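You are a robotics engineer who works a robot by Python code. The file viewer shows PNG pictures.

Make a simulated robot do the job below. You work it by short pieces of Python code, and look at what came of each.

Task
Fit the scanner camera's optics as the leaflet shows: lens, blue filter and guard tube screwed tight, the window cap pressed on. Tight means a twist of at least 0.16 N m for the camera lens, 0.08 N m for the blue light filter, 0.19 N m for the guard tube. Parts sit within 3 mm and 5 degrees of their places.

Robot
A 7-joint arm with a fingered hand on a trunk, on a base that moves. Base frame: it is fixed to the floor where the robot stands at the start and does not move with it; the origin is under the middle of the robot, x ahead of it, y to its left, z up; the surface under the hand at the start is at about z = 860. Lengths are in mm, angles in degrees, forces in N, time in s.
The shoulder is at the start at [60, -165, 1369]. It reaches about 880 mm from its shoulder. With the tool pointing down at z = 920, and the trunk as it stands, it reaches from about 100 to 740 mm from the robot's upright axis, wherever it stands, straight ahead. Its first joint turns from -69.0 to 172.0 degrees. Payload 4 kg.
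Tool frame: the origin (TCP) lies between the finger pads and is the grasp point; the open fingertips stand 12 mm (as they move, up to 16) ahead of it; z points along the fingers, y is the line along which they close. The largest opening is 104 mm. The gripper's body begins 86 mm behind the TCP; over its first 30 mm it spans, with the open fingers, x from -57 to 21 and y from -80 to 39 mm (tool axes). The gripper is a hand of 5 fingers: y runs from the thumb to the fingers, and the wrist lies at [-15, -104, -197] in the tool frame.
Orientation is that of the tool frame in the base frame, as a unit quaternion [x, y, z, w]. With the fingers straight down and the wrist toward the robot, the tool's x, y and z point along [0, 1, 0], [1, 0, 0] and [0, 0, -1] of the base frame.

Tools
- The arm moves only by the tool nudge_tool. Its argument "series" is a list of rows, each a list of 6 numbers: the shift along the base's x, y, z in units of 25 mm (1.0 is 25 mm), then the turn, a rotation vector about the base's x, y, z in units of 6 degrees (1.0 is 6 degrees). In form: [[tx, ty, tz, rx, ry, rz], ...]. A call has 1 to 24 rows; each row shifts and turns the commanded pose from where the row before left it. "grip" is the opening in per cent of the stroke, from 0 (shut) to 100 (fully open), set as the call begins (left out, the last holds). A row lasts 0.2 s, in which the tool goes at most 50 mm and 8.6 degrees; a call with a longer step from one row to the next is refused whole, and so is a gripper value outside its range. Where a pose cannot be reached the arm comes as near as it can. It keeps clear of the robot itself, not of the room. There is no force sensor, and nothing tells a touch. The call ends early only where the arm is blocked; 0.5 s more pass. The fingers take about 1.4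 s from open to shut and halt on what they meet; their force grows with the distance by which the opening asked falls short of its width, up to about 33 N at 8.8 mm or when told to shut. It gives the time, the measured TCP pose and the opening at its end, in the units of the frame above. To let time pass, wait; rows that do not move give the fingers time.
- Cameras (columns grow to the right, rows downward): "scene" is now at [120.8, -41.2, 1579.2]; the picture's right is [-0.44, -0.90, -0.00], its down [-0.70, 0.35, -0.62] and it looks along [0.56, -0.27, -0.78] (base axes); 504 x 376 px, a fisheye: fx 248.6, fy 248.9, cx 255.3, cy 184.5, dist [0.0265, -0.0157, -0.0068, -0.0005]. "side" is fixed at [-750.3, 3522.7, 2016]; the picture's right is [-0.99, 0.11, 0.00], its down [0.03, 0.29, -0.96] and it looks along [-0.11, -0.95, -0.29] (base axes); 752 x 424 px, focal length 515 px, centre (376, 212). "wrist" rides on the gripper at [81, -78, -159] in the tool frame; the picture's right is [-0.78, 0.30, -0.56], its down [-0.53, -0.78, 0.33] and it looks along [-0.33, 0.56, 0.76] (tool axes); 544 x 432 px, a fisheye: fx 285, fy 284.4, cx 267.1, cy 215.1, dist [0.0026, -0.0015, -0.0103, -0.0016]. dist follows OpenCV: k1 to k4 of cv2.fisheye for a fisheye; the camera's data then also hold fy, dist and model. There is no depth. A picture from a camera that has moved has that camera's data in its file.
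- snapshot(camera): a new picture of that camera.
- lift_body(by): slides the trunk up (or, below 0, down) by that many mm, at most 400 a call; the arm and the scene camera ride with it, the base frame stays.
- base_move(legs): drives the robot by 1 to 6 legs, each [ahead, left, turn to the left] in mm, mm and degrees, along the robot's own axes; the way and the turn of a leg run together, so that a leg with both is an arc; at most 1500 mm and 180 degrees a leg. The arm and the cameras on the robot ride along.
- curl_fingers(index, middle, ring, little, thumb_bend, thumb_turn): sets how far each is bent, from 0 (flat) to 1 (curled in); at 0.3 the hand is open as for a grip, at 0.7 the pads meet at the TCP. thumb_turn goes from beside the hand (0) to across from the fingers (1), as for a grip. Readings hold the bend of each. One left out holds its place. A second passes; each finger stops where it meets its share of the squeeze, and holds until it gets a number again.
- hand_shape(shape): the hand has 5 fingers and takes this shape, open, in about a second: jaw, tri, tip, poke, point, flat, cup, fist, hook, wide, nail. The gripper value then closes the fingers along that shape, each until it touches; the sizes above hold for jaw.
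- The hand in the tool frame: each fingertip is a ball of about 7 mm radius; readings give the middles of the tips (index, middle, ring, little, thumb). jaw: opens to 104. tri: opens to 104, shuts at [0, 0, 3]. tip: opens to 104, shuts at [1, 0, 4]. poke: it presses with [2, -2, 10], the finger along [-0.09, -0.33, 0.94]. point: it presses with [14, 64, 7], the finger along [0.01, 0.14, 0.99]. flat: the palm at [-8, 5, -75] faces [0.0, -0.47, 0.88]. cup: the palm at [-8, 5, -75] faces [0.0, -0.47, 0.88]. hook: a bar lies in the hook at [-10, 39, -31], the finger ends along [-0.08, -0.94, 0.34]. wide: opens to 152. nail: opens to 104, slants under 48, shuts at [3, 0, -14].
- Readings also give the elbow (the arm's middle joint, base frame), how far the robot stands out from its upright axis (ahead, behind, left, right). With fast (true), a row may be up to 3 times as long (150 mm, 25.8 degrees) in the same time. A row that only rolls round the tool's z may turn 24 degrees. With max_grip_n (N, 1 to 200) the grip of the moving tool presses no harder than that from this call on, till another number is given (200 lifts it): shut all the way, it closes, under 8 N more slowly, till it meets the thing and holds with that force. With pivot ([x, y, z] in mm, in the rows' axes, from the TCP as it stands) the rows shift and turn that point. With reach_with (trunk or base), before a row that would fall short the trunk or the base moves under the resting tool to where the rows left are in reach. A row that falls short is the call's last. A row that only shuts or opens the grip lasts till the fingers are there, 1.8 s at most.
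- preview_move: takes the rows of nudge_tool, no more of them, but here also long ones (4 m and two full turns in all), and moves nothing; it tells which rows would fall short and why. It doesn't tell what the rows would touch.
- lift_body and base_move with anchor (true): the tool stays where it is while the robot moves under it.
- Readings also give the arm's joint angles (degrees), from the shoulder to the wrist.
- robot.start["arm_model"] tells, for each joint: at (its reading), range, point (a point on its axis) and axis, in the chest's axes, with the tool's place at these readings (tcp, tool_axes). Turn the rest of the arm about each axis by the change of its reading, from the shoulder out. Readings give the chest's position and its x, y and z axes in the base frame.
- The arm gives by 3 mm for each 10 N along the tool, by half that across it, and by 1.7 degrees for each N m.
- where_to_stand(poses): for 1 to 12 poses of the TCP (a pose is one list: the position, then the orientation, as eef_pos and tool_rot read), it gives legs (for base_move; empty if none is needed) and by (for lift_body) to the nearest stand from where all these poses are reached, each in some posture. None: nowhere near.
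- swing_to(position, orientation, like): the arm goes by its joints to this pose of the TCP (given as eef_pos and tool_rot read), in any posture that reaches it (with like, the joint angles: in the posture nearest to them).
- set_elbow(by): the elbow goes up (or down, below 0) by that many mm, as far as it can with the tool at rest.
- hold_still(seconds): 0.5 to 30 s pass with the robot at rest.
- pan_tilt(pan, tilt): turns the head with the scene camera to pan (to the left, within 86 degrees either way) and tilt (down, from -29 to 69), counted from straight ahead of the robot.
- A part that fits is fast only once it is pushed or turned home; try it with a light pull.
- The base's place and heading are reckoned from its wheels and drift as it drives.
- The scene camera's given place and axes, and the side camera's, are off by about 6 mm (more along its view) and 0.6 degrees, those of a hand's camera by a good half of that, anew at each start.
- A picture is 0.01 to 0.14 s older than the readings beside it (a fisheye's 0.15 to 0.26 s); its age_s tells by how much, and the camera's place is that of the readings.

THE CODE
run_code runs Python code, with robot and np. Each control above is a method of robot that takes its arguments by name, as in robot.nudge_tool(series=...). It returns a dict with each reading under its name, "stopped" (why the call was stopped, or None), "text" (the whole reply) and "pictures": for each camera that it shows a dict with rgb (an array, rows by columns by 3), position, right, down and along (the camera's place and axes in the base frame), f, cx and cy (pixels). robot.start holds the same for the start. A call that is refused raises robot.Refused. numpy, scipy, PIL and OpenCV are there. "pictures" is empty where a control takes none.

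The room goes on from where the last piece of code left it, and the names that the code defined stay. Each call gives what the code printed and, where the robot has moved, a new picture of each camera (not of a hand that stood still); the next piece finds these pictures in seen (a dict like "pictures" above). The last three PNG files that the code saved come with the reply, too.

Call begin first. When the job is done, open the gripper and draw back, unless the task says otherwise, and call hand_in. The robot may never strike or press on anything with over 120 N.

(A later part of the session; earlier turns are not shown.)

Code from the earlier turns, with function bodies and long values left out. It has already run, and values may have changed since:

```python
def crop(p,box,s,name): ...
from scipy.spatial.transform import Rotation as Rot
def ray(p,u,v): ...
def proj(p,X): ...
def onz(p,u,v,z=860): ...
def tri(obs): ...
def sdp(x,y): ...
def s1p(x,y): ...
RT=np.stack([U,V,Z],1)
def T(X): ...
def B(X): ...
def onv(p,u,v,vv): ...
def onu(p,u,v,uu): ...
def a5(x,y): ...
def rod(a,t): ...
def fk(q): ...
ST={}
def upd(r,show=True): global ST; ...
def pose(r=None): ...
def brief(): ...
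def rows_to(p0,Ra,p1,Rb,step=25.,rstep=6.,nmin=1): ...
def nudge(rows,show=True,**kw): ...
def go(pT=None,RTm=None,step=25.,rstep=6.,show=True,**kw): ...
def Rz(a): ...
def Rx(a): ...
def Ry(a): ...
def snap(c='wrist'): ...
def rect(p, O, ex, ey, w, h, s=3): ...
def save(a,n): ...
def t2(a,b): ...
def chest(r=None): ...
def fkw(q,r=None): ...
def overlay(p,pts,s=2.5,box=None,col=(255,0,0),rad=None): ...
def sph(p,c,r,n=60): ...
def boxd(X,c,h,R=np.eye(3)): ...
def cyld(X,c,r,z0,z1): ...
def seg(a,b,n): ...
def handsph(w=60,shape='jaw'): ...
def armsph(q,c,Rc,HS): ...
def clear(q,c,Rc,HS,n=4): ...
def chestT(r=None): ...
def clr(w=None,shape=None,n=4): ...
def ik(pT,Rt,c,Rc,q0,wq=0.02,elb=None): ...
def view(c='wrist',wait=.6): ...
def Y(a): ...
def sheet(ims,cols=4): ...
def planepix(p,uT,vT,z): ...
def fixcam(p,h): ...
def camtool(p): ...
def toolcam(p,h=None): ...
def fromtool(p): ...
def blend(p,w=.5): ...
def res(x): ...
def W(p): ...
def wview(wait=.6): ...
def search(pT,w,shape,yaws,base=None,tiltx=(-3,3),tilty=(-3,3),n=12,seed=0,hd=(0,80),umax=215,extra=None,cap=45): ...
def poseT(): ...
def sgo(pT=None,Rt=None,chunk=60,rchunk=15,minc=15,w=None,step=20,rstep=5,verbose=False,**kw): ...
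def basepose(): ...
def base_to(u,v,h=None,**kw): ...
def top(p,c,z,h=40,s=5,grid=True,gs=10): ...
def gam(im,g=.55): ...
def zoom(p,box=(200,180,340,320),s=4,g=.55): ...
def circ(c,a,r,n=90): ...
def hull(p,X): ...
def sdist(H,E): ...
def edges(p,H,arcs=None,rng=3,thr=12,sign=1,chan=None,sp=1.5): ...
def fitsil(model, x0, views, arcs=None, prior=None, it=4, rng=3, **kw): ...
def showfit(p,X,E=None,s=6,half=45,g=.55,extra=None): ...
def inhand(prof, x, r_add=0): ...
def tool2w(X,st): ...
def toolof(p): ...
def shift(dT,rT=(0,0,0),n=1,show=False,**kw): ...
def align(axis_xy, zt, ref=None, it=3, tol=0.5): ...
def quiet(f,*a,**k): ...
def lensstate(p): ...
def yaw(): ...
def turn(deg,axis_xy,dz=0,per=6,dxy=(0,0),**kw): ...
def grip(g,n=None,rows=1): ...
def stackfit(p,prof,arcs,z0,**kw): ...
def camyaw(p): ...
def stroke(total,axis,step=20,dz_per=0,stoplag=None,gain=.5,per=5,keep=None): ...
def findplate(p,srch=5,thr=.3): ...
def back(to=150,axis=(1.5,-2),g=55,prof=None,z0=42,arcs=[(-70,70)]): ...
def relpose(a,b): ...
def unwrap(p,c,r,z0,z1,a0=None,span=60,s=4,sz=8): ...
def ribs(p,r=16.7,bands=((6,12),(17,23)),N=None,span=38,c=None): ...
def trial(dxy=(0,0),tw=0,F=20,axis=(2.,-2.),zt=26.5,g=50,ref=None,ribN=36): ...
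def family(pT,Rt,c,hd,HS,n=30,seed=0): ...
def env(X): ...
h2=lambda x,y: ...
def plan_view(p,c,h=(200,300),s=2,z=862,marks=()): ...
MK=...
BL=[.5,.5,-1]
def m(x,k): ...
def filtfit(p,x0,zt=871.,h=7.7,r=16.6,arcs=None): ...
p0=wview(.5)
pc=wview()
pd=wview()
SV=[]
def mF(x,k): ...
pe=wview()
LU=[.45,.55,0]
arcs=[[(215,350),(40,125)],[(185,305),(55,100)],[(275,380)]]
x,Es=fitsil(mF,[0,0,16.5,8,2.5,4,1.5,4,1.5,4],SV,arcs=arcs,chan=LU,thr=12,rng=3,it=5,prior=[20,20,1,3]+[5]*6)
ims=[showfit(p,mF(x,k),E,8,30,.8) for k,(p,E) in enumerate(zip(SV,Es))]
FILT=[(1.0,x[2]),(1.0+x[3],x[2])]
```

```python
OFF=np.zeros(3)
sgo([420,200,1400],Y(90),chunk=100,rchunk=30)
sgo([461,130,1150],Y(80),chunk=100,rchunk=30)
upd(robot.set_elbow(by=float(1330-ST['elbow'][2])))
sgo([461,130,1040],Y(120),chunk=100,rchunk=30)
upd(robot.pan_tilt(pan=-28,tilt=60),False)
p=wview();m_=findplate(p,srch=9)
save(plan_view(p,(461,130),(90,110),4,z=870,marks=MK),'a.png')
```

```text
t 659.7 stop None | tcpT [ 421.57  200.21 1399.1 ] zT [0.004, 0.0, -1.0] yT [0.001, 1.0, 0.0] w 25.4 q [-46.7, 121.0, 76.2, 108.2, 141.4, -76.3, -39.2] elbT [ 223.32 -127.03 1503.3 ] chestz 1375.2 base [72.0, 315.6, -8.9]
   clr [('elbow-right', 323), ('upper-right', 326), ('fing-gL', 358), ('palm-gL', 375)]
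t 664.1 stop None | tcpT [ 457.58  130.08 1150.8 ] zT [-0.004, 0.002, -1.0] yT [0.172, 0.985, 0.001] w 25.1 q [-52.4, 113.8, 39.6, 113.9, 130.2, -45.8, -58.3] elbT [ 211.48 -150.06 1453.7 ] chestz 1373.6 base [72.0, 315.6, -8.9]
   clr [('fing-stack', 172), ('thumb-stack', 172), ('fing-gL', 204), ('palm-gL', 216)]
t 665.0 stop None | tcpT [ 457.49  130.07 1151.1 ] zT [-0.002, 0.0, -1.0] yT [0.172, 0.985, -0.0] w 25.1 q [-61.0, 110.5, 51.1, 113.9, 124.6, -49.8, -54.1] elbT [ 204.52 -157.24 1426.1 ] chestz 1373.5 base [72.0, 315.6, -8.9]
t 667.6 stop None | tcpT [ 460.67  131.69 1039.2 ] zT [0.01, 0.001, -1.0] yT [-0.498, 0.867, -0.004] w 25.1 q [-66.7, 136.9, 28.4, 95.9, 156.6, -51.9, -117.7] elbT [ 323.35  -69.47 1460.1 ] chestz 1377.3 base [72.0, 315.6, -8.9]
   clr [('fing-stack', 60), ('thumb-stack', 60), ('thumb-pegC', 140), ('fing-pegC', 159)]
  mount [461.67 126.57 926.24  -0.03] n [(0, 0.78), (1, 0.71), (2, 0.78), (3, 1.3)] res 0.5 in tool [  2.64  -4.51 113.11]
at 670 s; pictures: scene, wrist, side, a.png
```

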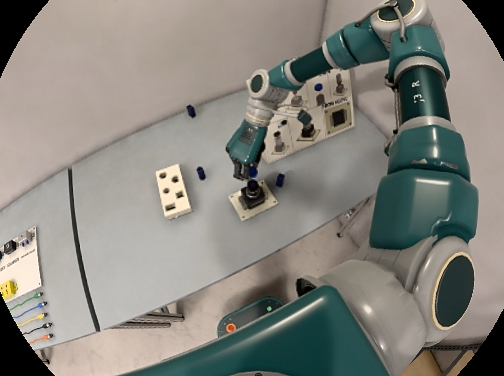

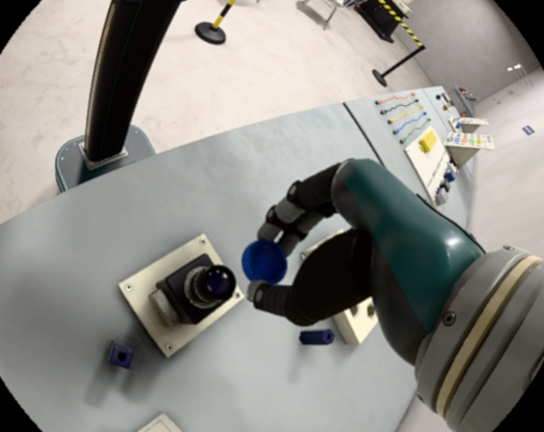

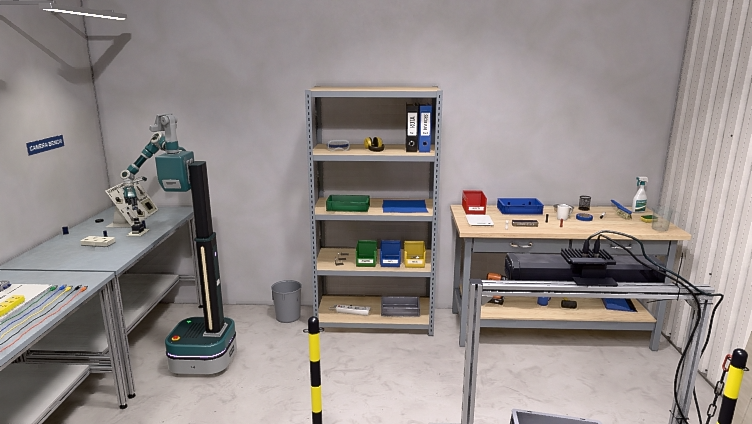

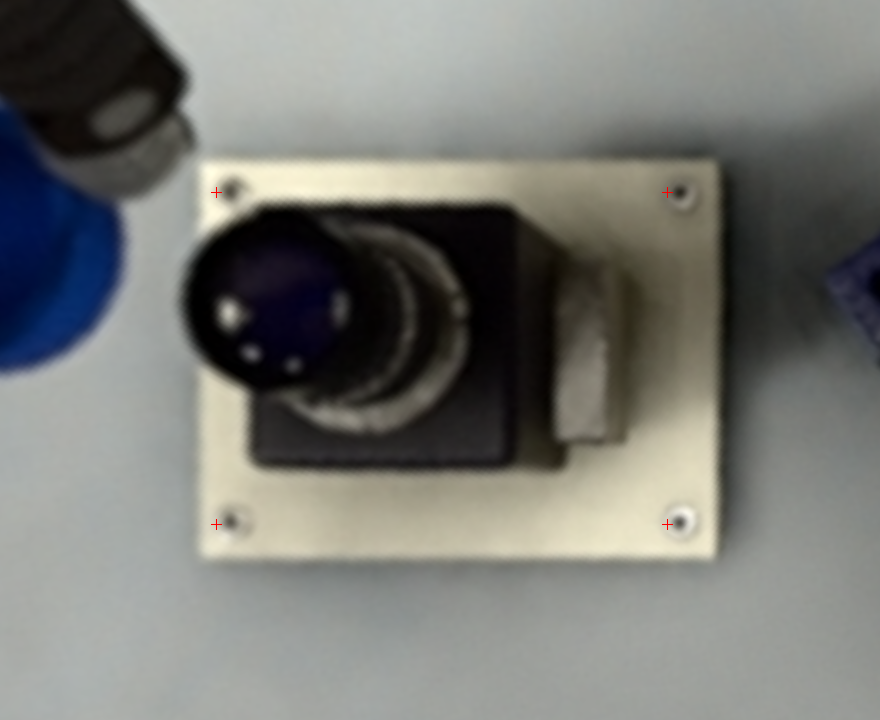

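```python
MOUNT=np.array([461.6,126.7,926.4])
def swing(pT,Rt,like,minc=40,do=True):
    c,Rc=chestT();q0=np.array(ST['joint angles']);q1,e=ik(np.array(pT,float),Rt,c,Rc,np.array(like,float),wq=.002)
    HS=handsph(ST['gripper_width'],ST['shape']);worst=None;dev=0;tl=0
    for t in np.linspace(0,1,21):
        q=q0+(q1-q0)*t;cl=clear(q,c,Rc,HS,1)[0];worst=cl if worst is None or cl[1]<worst[1] else worst
        p,R=fk(q)[:2];dev=max(dev,np.linalg.norm(c+Rc@p-(poseT()[0]*(1-t)+np.array(pT)*t)));tl=max(tl,np.degrees(np.arccos(-(Rc@R)[2,2])))
    print('swing to',q1.round(),'e',round(e,1),'worst',worst,'dev',round(dev),'tilt',round(tl))
    if do and e<2 and worst[1]>minc:
        upd(robot.swing_to(position=[float(v) for v in B(pT)],orientation=[float(v) for v in Rot.from_matrix(RT@Rt).as_quat()],like=[float(v) for v in q1]))
sgo([470,110,1220],Y(20),chunk=100,rchunk=30)
swing([470,110,1220],Y(20),[85,78,-80,128,75,-65,38])
print(ST['gripper_width'])
```

```text
t 677.0 stop None | tcpT [ 471.01  108.62 1219.7 ] zT [-0.003, -0.005, -1.0] yT [0.939, 0.343, -0.005] w 24.9 q [-14.1, 147.0, -3.3, 130.4, 92.4, -7.8, 44.2] elbT [ 170.11  -30.16 1642.1 ] chestz 1375.3 base [72.0, 315.6, -8.9]
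   clr [('fing-gL', 214), ('fing-leaf', 223), ('palm-gL', 234), ('fing-stack', 241)]
code67:8: RuntimeWarning: invalid value encountered in arccos
  p,R=fk(q)[:2];dev=max(dev,np.linalg.norm(c+Rc@p-(poseT()[0]*(1-t)+np.array(pT)*t)));tl=max(tl,np.degrees(np.arccos(-(Rc@R)[2,2])))
swing to [ 87.  80. -78. 131.  76. -65.  34.] e 0.0 worst ('fing-gL', 214) dev 131 tilt 10
t 680.9 stop None | tcpT [ 471.33  111.71 1220.1 ] zT [0.004, 0.002, -1.0] yT [0.94, 0.34, 0.004] w 24.6 q [78.0, 78.9, -69.2, 131.5, 73.4, -67.2, 35.4] elbT [ 163.21 -172.59 1369.5 ] chestz 1380.9 base [72.0, 315.6, -8.9]
24.6
at 681 s; pictures: scene, wrist, side
```

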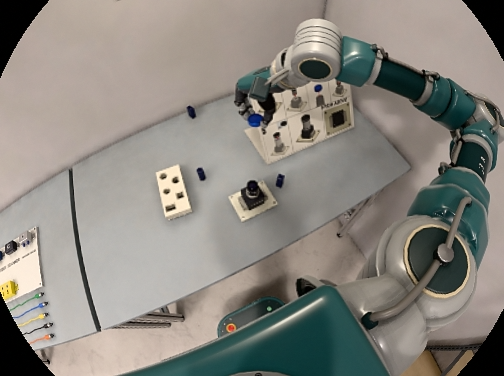

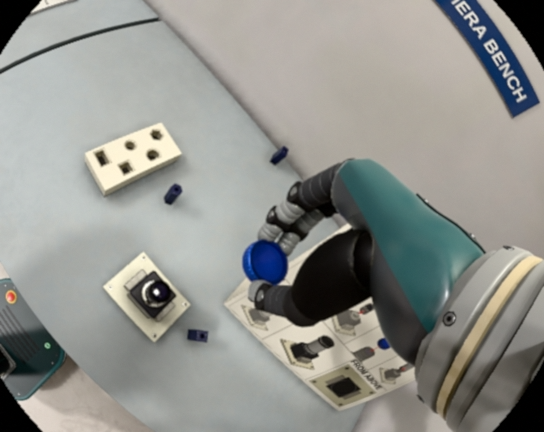

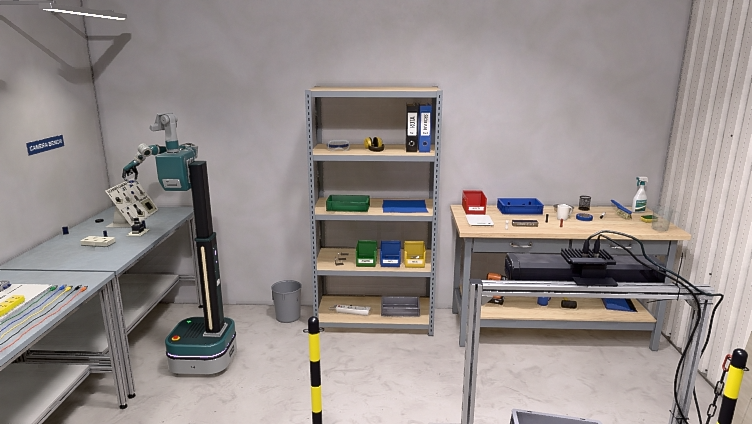

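```python
def align(axis_xy,zt,ref=None,it=3,tol=.5,a=(0,0,1),gain=1.):
    a=np.array(a,float);a/=np.linalg.norm(a)
    for i in range(it):
        p=wview();m=findplate(p);tp,tR=toolof(p)
        if m is None: return p
        pt=tR@np.array([*axis_xy,zt]);d=m[:3]+(0 if ref is None else np.array(ref))-(tp+pt)
        tilt=np.degrees(np.cross(tR@a,[0,0,-1.]))
        print('  need',d,'tilt',tilt)
        big=np.linalg.norm(tilt)>.5
        if (np.linalg.norm(d[:2])<tol and abs(d[2])<1.2 and not big) or i==it-1: return p
        shift(d*(1 if np.linalg.norm(d)>2 else gain),tilt if big else (0,0,0),n=max(1,int(np.linalg.norm(d)/6)+1),pivot=[float(v) for v in B(pt)])
sgo([461,127,1060],Y(100),chunk=100,rchunk=30)
sgo([461,127,1005],Y(145),chunk=100,rchunk=30)
def filtin(p,arcs=[(-60,15),(115,215)]):
    v=toolcam(p);xf,E=quiet(fitsil,lambda x,k:inhand(FILT,x),[1,.5,-1.5,0,0],[v],arcs=[arcs],prior=[5,5,3,3,.3],chan=LU,thr=8);return xf,len(E[0])
p=wview();print(filtin(p))
AF=(-.026,0,1)
p=align((.8,.6),17,ref=(0,0,40.1),a=AF,it=5,gain=.7)
save(sheet([zoom(p,(200,200,320,320),6),top(p,MOUNT,966.5,36,10)],2),'a.png')
```

```text
t 686.4 stop None | tcpT [ 461.23  127.52 1060.2 ] zT [0.002, 0.002, -1.0] yT [-0.178, 0.984, 0.002] w 25.2 q [63.2, 65.1, -76.0, 102.7, 112.0, -67.7, -72.5] elbT [ 227.19 -143.12 1304.9 ] chestz 1374.1 base [72.0, 315.6, -8.9]
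   clr [('fing-stack', 81), ('thumb-stack', 81), ('thumb-pegC', 155), ('thumb-gL', 174)]
t 689.0 stop None | tcpT [ 461.04  124.25 1006.2 ] zT [-0.001, -0.003, -1.0] yT [-0.819, 0.573, -0.001] w 25.0 q [63.6, 50.2, -80.5, 87.0, 108.4, -91.1, -111.1] elbT [ 291.55  -93.74 1277.5 ] chestz 1374.4 base [72.0, 315.6, -8.9]
   clr [('fing-stack', 27), ('thumb-stack', 27), ('thumb-pegC', 114), ('fing-pegC', 125)]
(array([ 0.2 , -1.34,  7.94,  0.39,  0.01]), 26)
  mount [462.74 126.66 926.32  -0.06] n [(0, 1.14), (2, 0.95), (3, 1.2)] res 0.3 in tool [-2.27 -0.47 80.18]
  need [  2.62   1.79 -23.08] tilt [-1.12  0.84  0.  ]
  mount [461.9 127.5 926.4   0. ] n [(1, 0.82), (3, 1.05)] res 0.0 in tool [ 1.37  1.01 56.03]
  need [-1.23 -0.9   1.09] tilt [-0.24  0.03  0.  ]
  mount [462.1 127.5 926.4  -0. ] n [(3, 1.1)] res 0.0 in tool [-0.05  1.78 55.98]
  need [-1.04  0.71  1.11] tilt [-0.26  0.03  0.  ]
  mount [462.74 127.43 926.25  -0.12] n [(0, 0.75), (1, 0.8), (3, 1.4)] res 1.0 in tool [ 0.33  0.14 57.23]
  need [ 0.04 -0.54 -0.13] tilt [-0.28 -0.   -0.  ]
  mount [461.43 126.62 926.09  -0.04] n [(0, 0.62), (1, 0.91), (2, 0.49), (3, 1.79)] res 1.1 in tool [ 0.04  0.65 56.27]
  need [-0.18 -0.01  0.82] tilt [-0.25  0.    0.  ]
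at 695 s; pictures: scene, wrist, side, a.png
```

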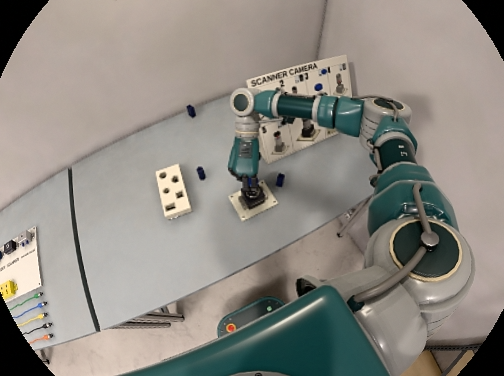

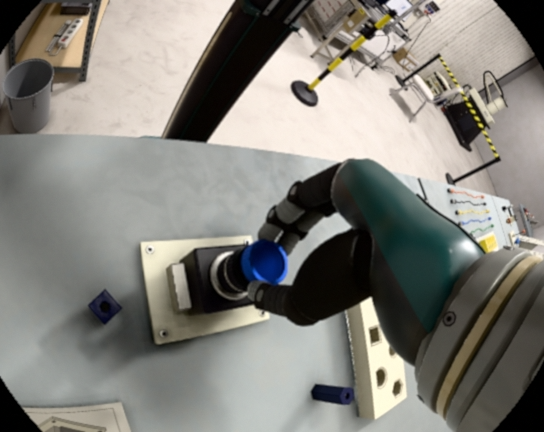

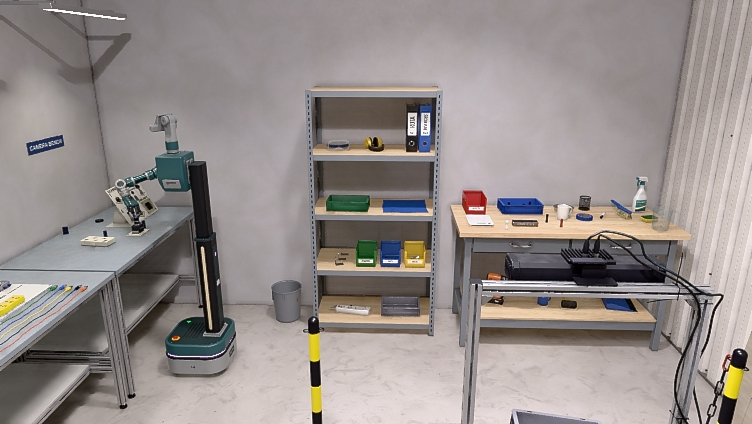

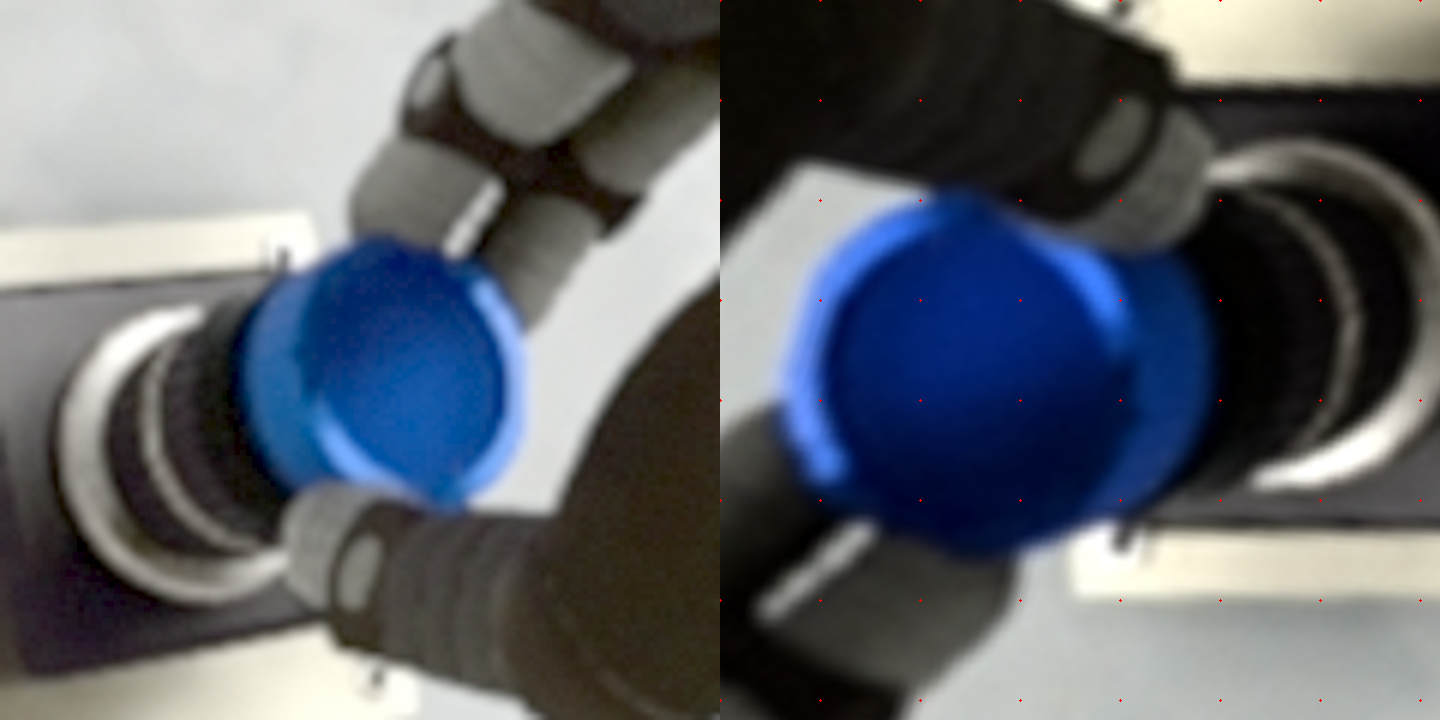

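```python
MOUNT=np.array([462.0,127.0,926.4])
def st(p,h):
    m=quiet(findplate,p);tp,tR=toolof(p);mt=tR.T@(m[:3]+[0,0,h]-tp)
    print('target in tool',mt,'tcp',poseT()[0],'w',ST['gripper_width'],'tips',np.array(ST['fingertips'])[[0,1,4]].ravel());return mt,tR
ims=[showfit(toolcam(pe),inhand(FILT,[1.1,.6,-1.5,0,0]),None,5,38)]
mt,tR=st(p,40.1)
for i in range(5):
    d=tR@np.r_[(mt[:2]-[.8,.6])*.5,0]; d[2]=-(2 if i==0 else 1.3)
    shift(d);p=wview(.5);mt,tR=st(p,40.1);ims.append(showfit(toolcam(p),inhand(FILT,[1.1,.6,-1.5,0,0]),None,5,38))
save(sheet(ims,3),'a.png')
```

```text
target in tool [ 0.93  0.69 16.1 ] tcp [462.44 126.3  982.7 ] w 24.5 tips [  7.8  19.7   4.3  -9.5  18.2   3.3  -1.  -21.9   2.2]
target in tool [ 0.4   0.16 14.02] tcp [463.97 126.84 979.8 ] w 24.5 tips [  7.8  19.7   4.3  -9.5  18.2   3.3  -1.  -21.9   2.2]
target in tool [-0.   -0.28 13.88] tcp [463.13 127.01 979.5 ] w 24.5 tips [  7.8  19.7   4.3  -9.5  18.2   3.3  -1.  -21.9   2.2]
target in tool [ 0.74  0.21 13.52] tcp [463.03 127.   979.5 ] w 24.5 tips [  7.8  19.7   4.3  -9.5  18.2   3.3  -1.  -21.9   2.2]
target in tool [ 0.82  0.19 11.35] tcp [463.6 127.9 977.7] w 24.3 tips [  7.8  19.7   4.3  -9.5  18.2   3.3   0.2 -21.4   2.5]
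target in tool [ 0.8   0.33 10.91] tcp [463.62 127.8  977.4 ] w 24.3 tips [  7.8  19.7   4.3  -9.5  18.2   3.3  -1.6 -21.5   2.8]
at 700 s; pictures: scene, wrist, side, a.png
```

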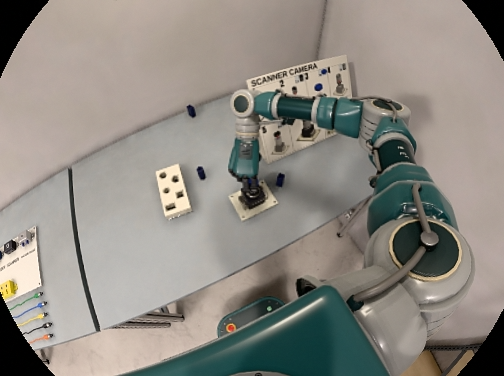

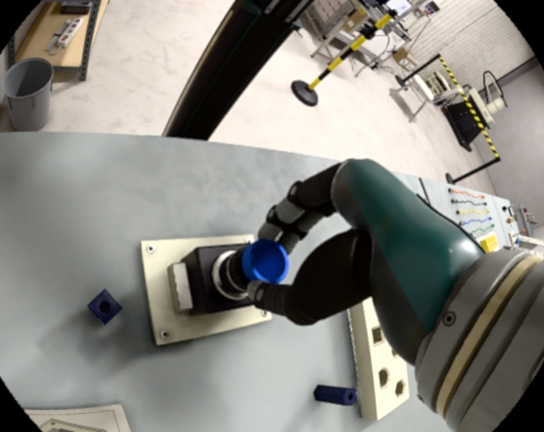

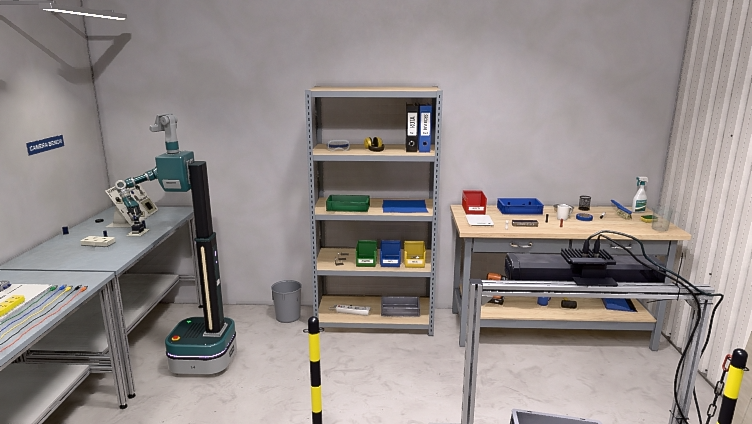

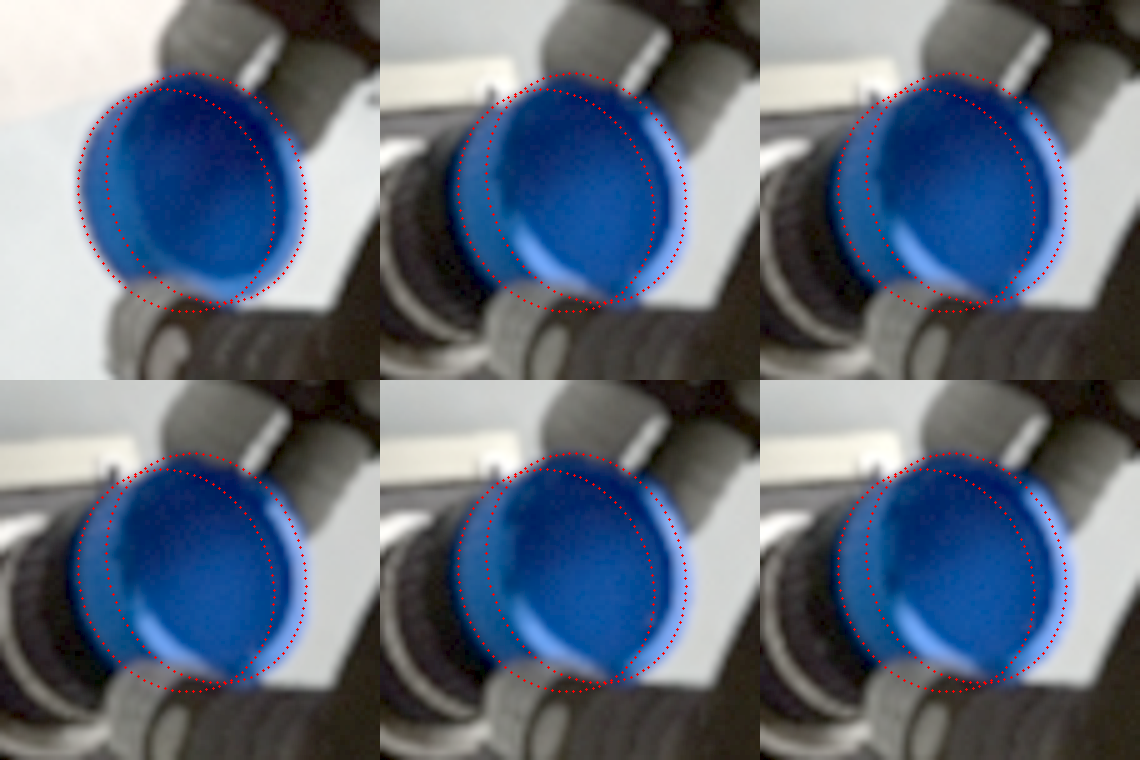

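```python
def stroke(total,axis,h=0,step=30,dz_per=0,stoplag=None,stopthumb=-3.2,gain=.4,per=5):
    p=wview(.5);y0=camyaw(p);cum=0;out=[p];d=np.zeros(2);axis=np.array(axis,float);hit=False
    while cum<total-1e-6:
        s=min(step,total-cum);r=turn(-s,axis,dz=dz_per*s/360,per=per,dxy=d);cum+=s
        p=wview(.5);out.append(p);m=quiet(findplate,p);tp,tR=toolof(p)
        mt=tR.T@(m[:3]+[0,0,h]-tp) if m is not None else np.full(3,np.nan)
        lag=(camyaw(p)-(y0-cum)+180)%360-180;tips=np.array(ST['fingertips'])[[0,1,4]]
        d=np.nan_to_num((tR@np.r_[(mt[:2]-axis)*gain,0])[:2]);d=np.clip(d,-.7,.7)
        skew=tips[2,0]-tips[:2,0].mean()
        print(f'{cum:4.0f} yaw {camyaw(p):6.1f} lag {lag:5.2f} skew {skew:4.1f} tgt',mt,'w',ST['gripper_width'],'tips',tips.ravel(),r['stopped'] or '')
        if r['stopped'] or 'out of reach' in r['text']: print(r['text']);hit=True;break
        if (stoplag and lag>stoplag) or (stopthumb and skew<stopthumb): hit=True;break
    return out,hit
shift([0,0,-1]);p=wview(.5);mt,tR=st(p,40.1)
o,hit=stroke(180,(.85,.45),h=40.1,stoplag=.8,dz_per=-.5)
save(sheet([showfit(toolcam(q),inhand(FILT,[1.1,.6,-1.5,0,0]),None,4.5,42) for q in o],4),'a.png')
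```

```text
target in tool [ 0.83  0.24 10.76] tcp [463.33 127.04 977.3 ] w 24.3 tips [  7.8  19.7   4.3  -9.5  18.2   3.3  -1.6 -21.5   2.8]
  30 yaw  115.0 lag  0.09 skew  1.4 tgt [ 1.25  0.72 10.52] w 26.2 tips [  8.6  20.9   4.1  -9.5  18.2   3.3   0.9 -21.    3.3] 
  60 yaw   85.1 lag  0.20 skew  0.1 tgt [ 1.46  0.41 10.19] w 26.5 tips [  8.9  19.2   2.9  -9.5  18.2   3.3  -0.2 -20.4   2.9] 
  90 yaw   55.1 lag  0.16 skew -0.3 tgt [1.5  0.56 9.99] w 26.0 tips [  9.7  19.3   3.2  -9.5  18.2   3.3  -0.2 -20.4   2.9] 
 120 yaw   25.1 lag  0.20 skew -0.3 tgt [ 1.56  0.7  10.15] w 26.0 tips [  9.7  19.3   3.2  -9.5  18.2   3.3  -0.2 -20.4   2.9] 
 150 yaw   -4.9 lag  0.24 skew -0.5 tgt [ 1.16  0.55 10.5 ] w 26.3 tips [  8.4  18.8   3.   -7.9  19.    4.2  -0.2 -20.4   2.9] 
 180 yaw  -35.1 lag  0.03 skew -0.9 tgt [1.45 0.4  9.43] w 26.0 tips [  8.9  19.8   3.1  -7.6  18.5   4.3  -0.2 -20.4   2.9]
at 714 s; pictures: scene, wrist, side, a.png
```

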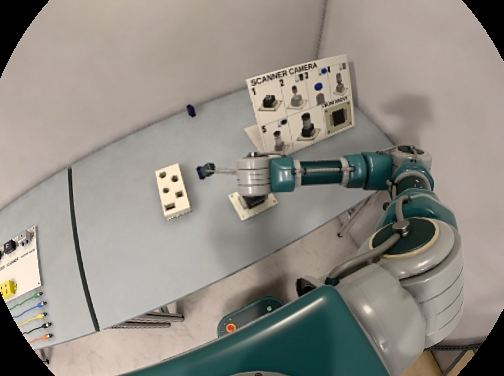

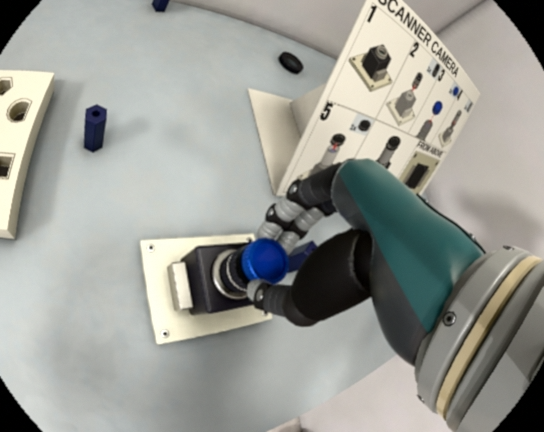

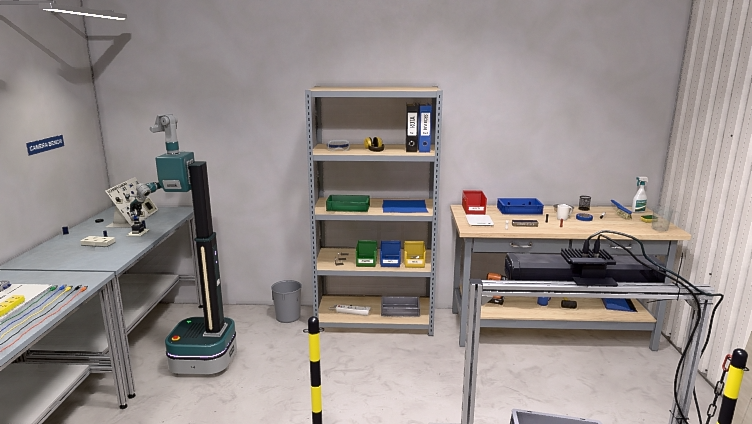

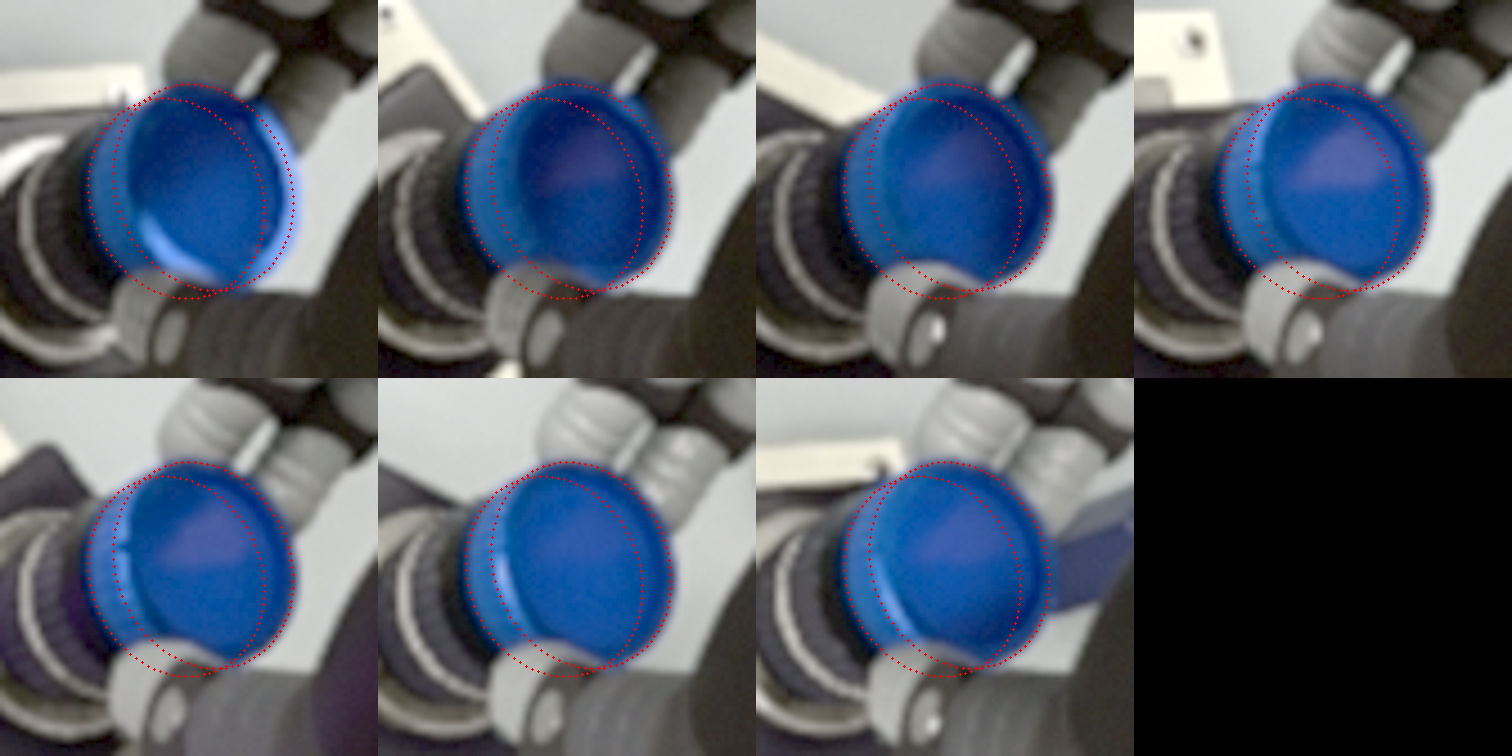

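```python
for dz in (2.5,2,2):
    shift([0,0,dz]);p=wview(.5);mt,tR=st(p,40.1);print(filtin(p,[(-60,15)]))
save(showfit(toolcam(p),inhand(FILT,[1.1,.6,-1.5,0,0]),None,7,45),'a.png')
```

```text
target in tool [1.52 0.42 9.7 ] tcp [461.93 125.   976.5 ] w 26.3 tips [  8.8  19.8   3.5  -9.4  17.8   3.5   1.  -21.1   2.8]
(array([ 0.55,  1.73, -1.54,  0.17, -0.  ]), 10)
target in tool [ 1.54  0.6  11.57] tcp [461.05 126.08 978.9 ] w 25.7 tips [  8.8  19.8   3.5  -9.4  17.8   3.5   1.  -21.1   2.8]
(array([ 1.06,  1.21, -1.63, -0.17, -0.  ]), 12)
target in tool [ 1.29  0.28 11.88] tcp [461.61 125.15 978.6 ] w 24.8 tips [  9.1  19.    4.3  -9.4  17.8   3.5   0.3 -21.9   2.9]
(array([ 1.35,  0.57, -1.5 , -0.23,  0.  ]), 11)
at 717 s; pictures: scene, wrist, side, a.png
```

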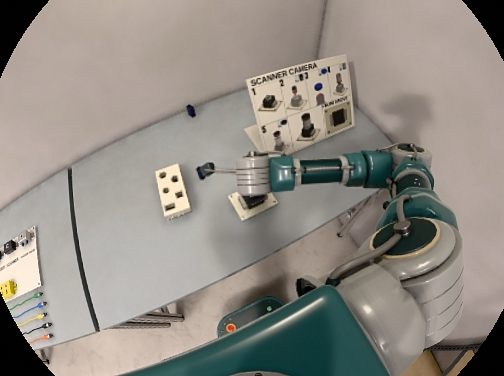

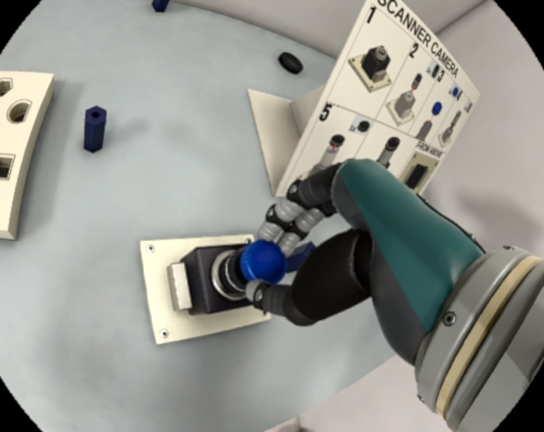

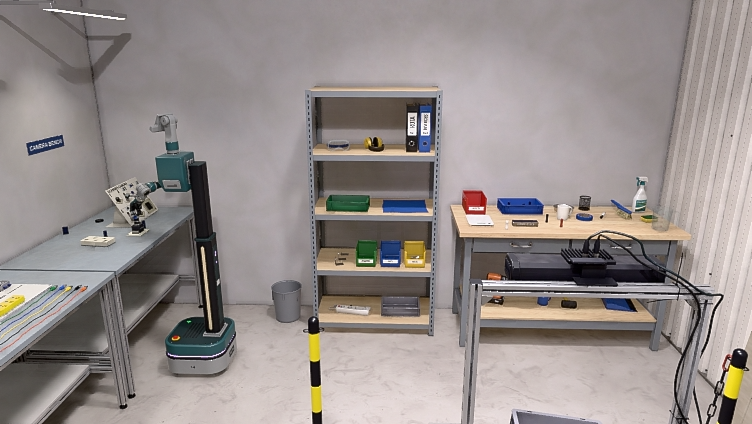

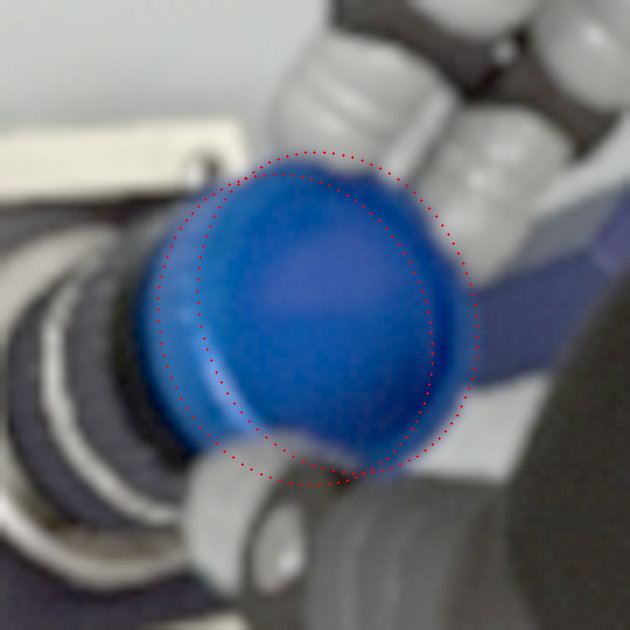

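```python
shift([0,0,-3.5])
FPROF=[(0,16.55),(-8.15,16.55)]
def back(to=145,axis=(1,.3),g=50,prof=None,z0=50,arcs=[(-70,70)],**kw):
    grip(g);ims=[];y=round(yaw()/5)*5;zs=[]
    for a in (25,85,to):
        turn((a-y),axis,per=8);y=a
        if prof is not None and a!=to:
            p=wview();x,im=quiet(stackfit,p,prof,arcs,z0,**kw);ims.append(im);zs.append(round(x[0],2))
    print('height',zs);return ims
ims=[]
for k in range(2):
    ims+=back(prof=FPROF,z0=49.5,chan=LU)
    p=quiet(align,(1.1,.2),9.6,ref=(0,0,40.1),it=3,gain=.7)
    grip(0,5);grip(0,14,2)
    o,hit=stroke(180,(1.2,.3),h=40.1,stoplag=.7,dz_per=-.5)
    if hit: break
save(sheet(ims,2),'a.png')
```

```text
height [np.float64(50.81), np.float64(51.07)]
  30 yaw  115.0 lag -0.16 skew  0.8 tgt [ 1.66  0.21 10.12] w 24.2 tips [  9.2  19.7   3.6  -9.7  18.1   4.4   0.6 -22.4   3.4] 
  60 yaw   85.3 lag  0.09 skew  0.7 tgt [ 0.64  0.19 10.47] w 24.8 tips [  7.4  19.4   4.   -9.   17.7   5.2  -0.1 -20.4   2.3] 
  90 yaw   55.2 lag -0.02 skew  0.9 tgt [ 0.8   0.18 10.31] w 22.9 tips [  8.7  19.1   3.7  -9.   17.7   5.2   0.7 -21.8   2.6] 
 120 yaw   25.3 lag  0.07 skew  0.6 tgt [ 1.24  0.39 10.08] w 22.6 tips [  8.7  19.1   3.7  -8.   17.5   5.    0.9 -20.7   3.1] 
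 150 yaw   -5.1 lag -0.33 skew  1.7 tgt [ 1.22  1.53 10.25] w 23.5 tips [  8.4  20.4   4.3  -9.   19.1   5.    1.4 -20.    3.6] 
 180 yaw  -35.1 lag -0.30 skew  0.4 tgt [ 0.33  1.12 11.03] w 23.3 tips [  8.4  20.4   4.3  -9.   19.1   5.    0.1 -21.4   3.1] 
height [np.float64(50.85), np.float64(50.87)]
  30 yaw  114.9 lag  0.00 skew -0.9 tgt [ 0.64  0.2  10.29] w 24.5 tips [  9.5  19.4   3.6 -10.   18.1   2.7  -1.1 -21.7   2.7] 
  60 yaw   85.1 lag  0.12 skew -0.6 tgt [1.11 0.82 9.99] w 24.3 tips [  9.5  19.4   3.6 -10.5  19.3   2.9  -1.1 -21.7   2.7] 
  90 yaw   55.0 lag  0.06 skew -1.0 tgt [1.38 0.31 9.92] w 23.9 tips [  9.5  19.4   3.6  -7.9  18.3   4.   -0.2 -20.4   2.3] 
 120 yaw   24.9 lag -0.02 skew -0.9 tgt [ 2.01  0.49 10.74] w 24.2 tips [  9.5  19.4   3.6  -7.3  18.6   3.8   0.2 -21.2   2.9] 
 150 yaw   -4.7 lag  0.38 skew -0.9 tgt [ 1.55  0.28 10.29] w 24.4 tips [  9.5  19.4   3.6  -9.1  17.6   3.9  -0.7 -21.4   2.5] 
 180 yaw  -35.0 lag  0.10 skew -0.9 tgt [1.33 0.   9.24] w 24.1 tips [  9.5  19.4   3.6  -9.1  17.6   3.9  -0.7 -21.4   2.5]
at 771 s; pictures: scene, wrist, side, a.png
```

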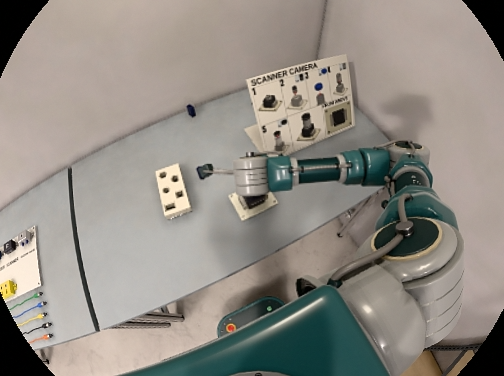

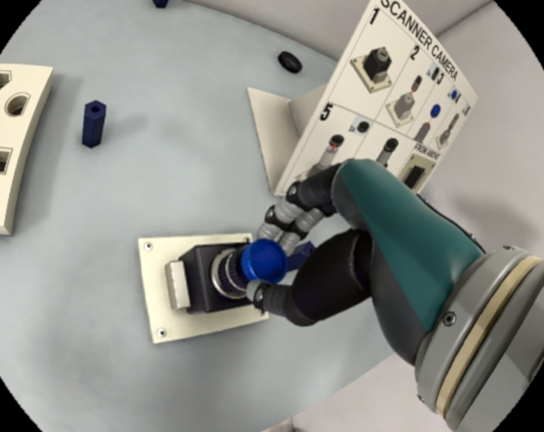

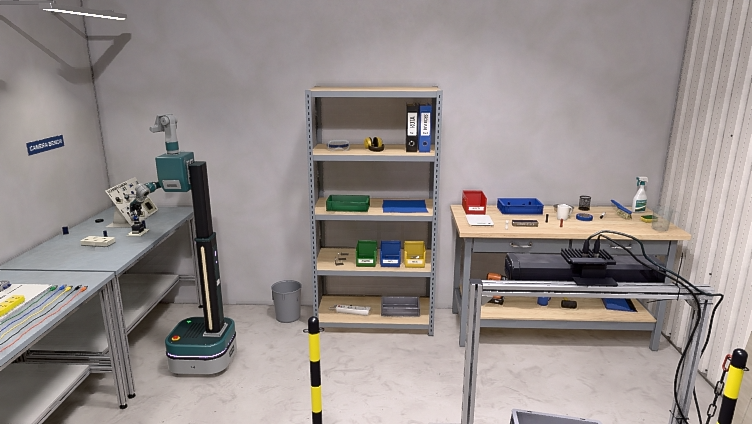

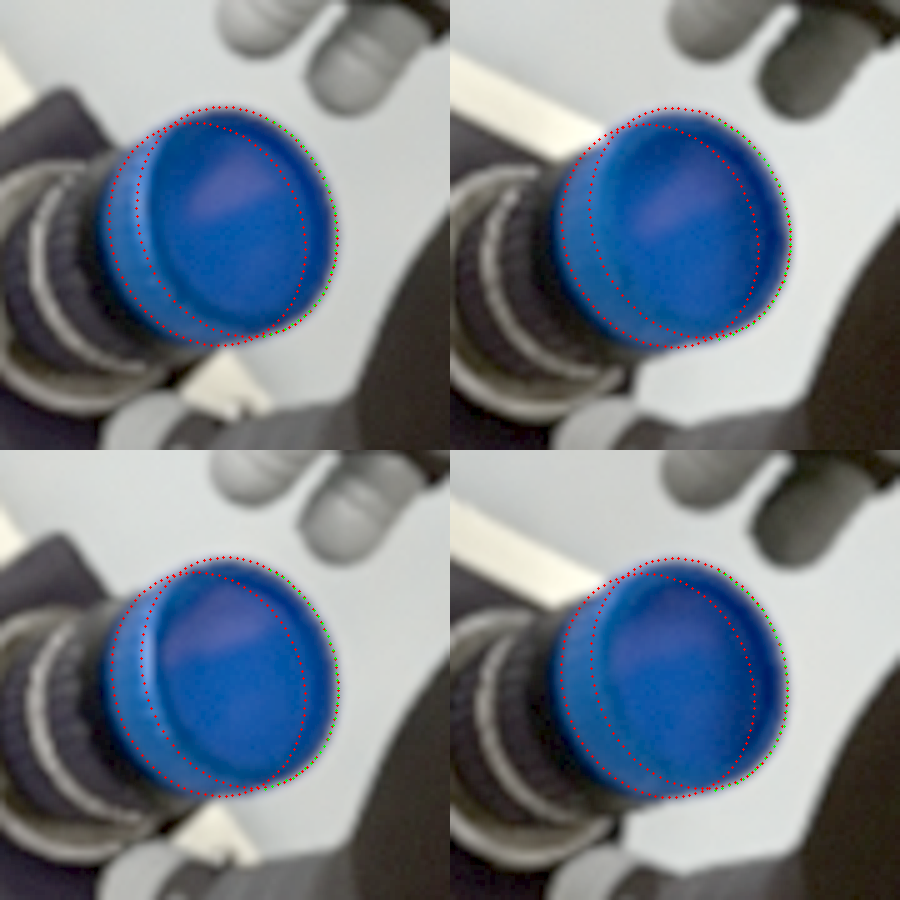

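```python
ims=[]
for k in range(3):
    ims+=back(prof=FPROF,z0=50,chan=LU)
    p=quiet(align,(1.1,.2),9.6,ref=(0,0,40.1),it=2,gain=.7)
    grip(0,5);grip(0,14,2)
    o,hit=stroke(180,(1.2,.3),h=40.1,stoplag=.7,dz_per=-.5,stopthumb=-2.8)
    if hit: break
save(sheet(ims,3),'a.png')
```

```text
height [np.float64(50.47), np.float64(50.61)]
  30 yaw  115.0 lag -0.11 skew -0.9 tgt [ 0.17 -0.28  9.81] w 22.3 tips [ 10.   18.3   4.3  -9.   17.9   3.3  -0.4 -21.6   2.4] 
  60 yaw   85.1 lag -0.05 skew  1.3 tgt [ 0.68 -0.31  9.43] w 23.9 tips [  8.9  18.3   3.9  -9.   17.9   3.3   1.3 -22.4   2.1] 
  90 yaw   55.3 lag  0.20 skew -0.4 tgt [ 0.69 -0.45  9.29] w 23.7 tips [  8.9  18.3   3.9  -9.   17.9   3.3  -0.4 -21.5   2.7] 
 120 yaw   25.0 lag -0.12 skew -0.4 tgt [ 0.58 -0.42  9.27] w 23.1 tips [  8.9  18.3   3.9  -9.   17.9   3.3  -0.4 -21.5   2.7] 
 150 yaw   -4.7 lag  0.19 skew -0.4 tgt [ 1.33 -0.47  9.49] w 23.1 tips [  8.9  18.3   3.9  -9.   17.9   3.3  -0.4 -21.5   2.7] 
 180 yaw  -34.8 lag  0.03 skew -0.4 tgt [ 1.15 -0.67  9.08] w 23.1 tips [  8.9  18.3   3.9  -9.   17.9   3.3  -0.4 -21.5   2.7] 
height [np.float64(49.72), np.float64(50.19)]
  30 yaw  115.2 lag  0.26 skew  0.2 tgt [ 1.13 -0.33  8.73] w 23.0 tips [  9.2  19.2   4.4  -9.6  18.1   3.3   0.  -22.1   2.8] 
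  60 yaw   84.9 lag  0.03 skew  0.2 tgt [ 1.09 -0.5   8.74] w 23.1 tips [  8.3  18.1   4.8  -8.8  17.7   4.    0.  -22.1   2.8] 
  90 yaw   55.2 lag  0.26 skew  2.2 tgt [0.71 0.27 9.15] w 23.1 tips [  8.3  18.1   4.8 -10.   17.1   4.4   1.4 -21.7   2.7] 
 120 yaw   24.9 lag  0.00 skew  1.8 tgt [1.21 0.96 8.39] w 24.1 tips [  8.4  20.    3.9  -9.8  18.9   4.6   1.1 -19.4   3. ] 
 150 yaw   -4.9 lag  0.23 skew  0.1 tgt [1.14 1.31 9.21] w 24.1 tips [  8.4  20.    3.9  -9.8  18.9   4.6  -0.6 -20.    2.5] 
 180 yaw  -34.9 lag  0.19 skew -1.0 tgt [1.02 1.08 9.14] w 24.1 tips [  8.4  20.    3.9  -8.3  19.2   4.   -1.  -19.5   2.6] 
height [np.float64(49.5), np.float64(49.9)]
  30 yaw  115.0 lag -0.11 skew -0.2 tgt [1.46 0.24 9.6 ] w 22.8 tips [  8.5  19.5   3.8  -7.4  19.1   3.6   0.3 -20.9   3.1] 
  60 yaw   85.4 lag  0.28 skew -0.2 tgt [1.66 0.56 9.34] w 23.3 tips [  9.2  19.2   5.5  -7.4  19.1   3.6   0.7 -21.9   3.2] 
  90 yaw   55.3 lag  0.14 skew -0.4 tgt [2.27 0.6  9.06] w 23.3 tips [  9.6  18.8   4.2  -7.4  19.1   3.6   0.7 -21.9   3.2] 
 120 yaw   25.2 lag  0.08 skew  0.4 tgt [1.51 0.47 9.32] w 23.5 tips [  8.4  19.    3.8  -8.6  17.1   4.5   0.3 -21.1   3. ] 
 150 yaw   -5.0 lag -0.10 skew -0.5 tgt [1.42 0.3  8.81] w 23.9 tips [  8.3  18.7   4.8  -8.3  18.8   3.5  -0.5 -20.6   2.9] 
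 180 yaw  -34.8 lag  0.01 skew -2.3 tgt [0.74 0.17 9.37] w 23.0 tips [  8.5  18.7   3.9  -8.8  18.4   3.5  -2.5 -21.3   3.1]
at 850 s; pictures: scene, wrist, side, a.png
```

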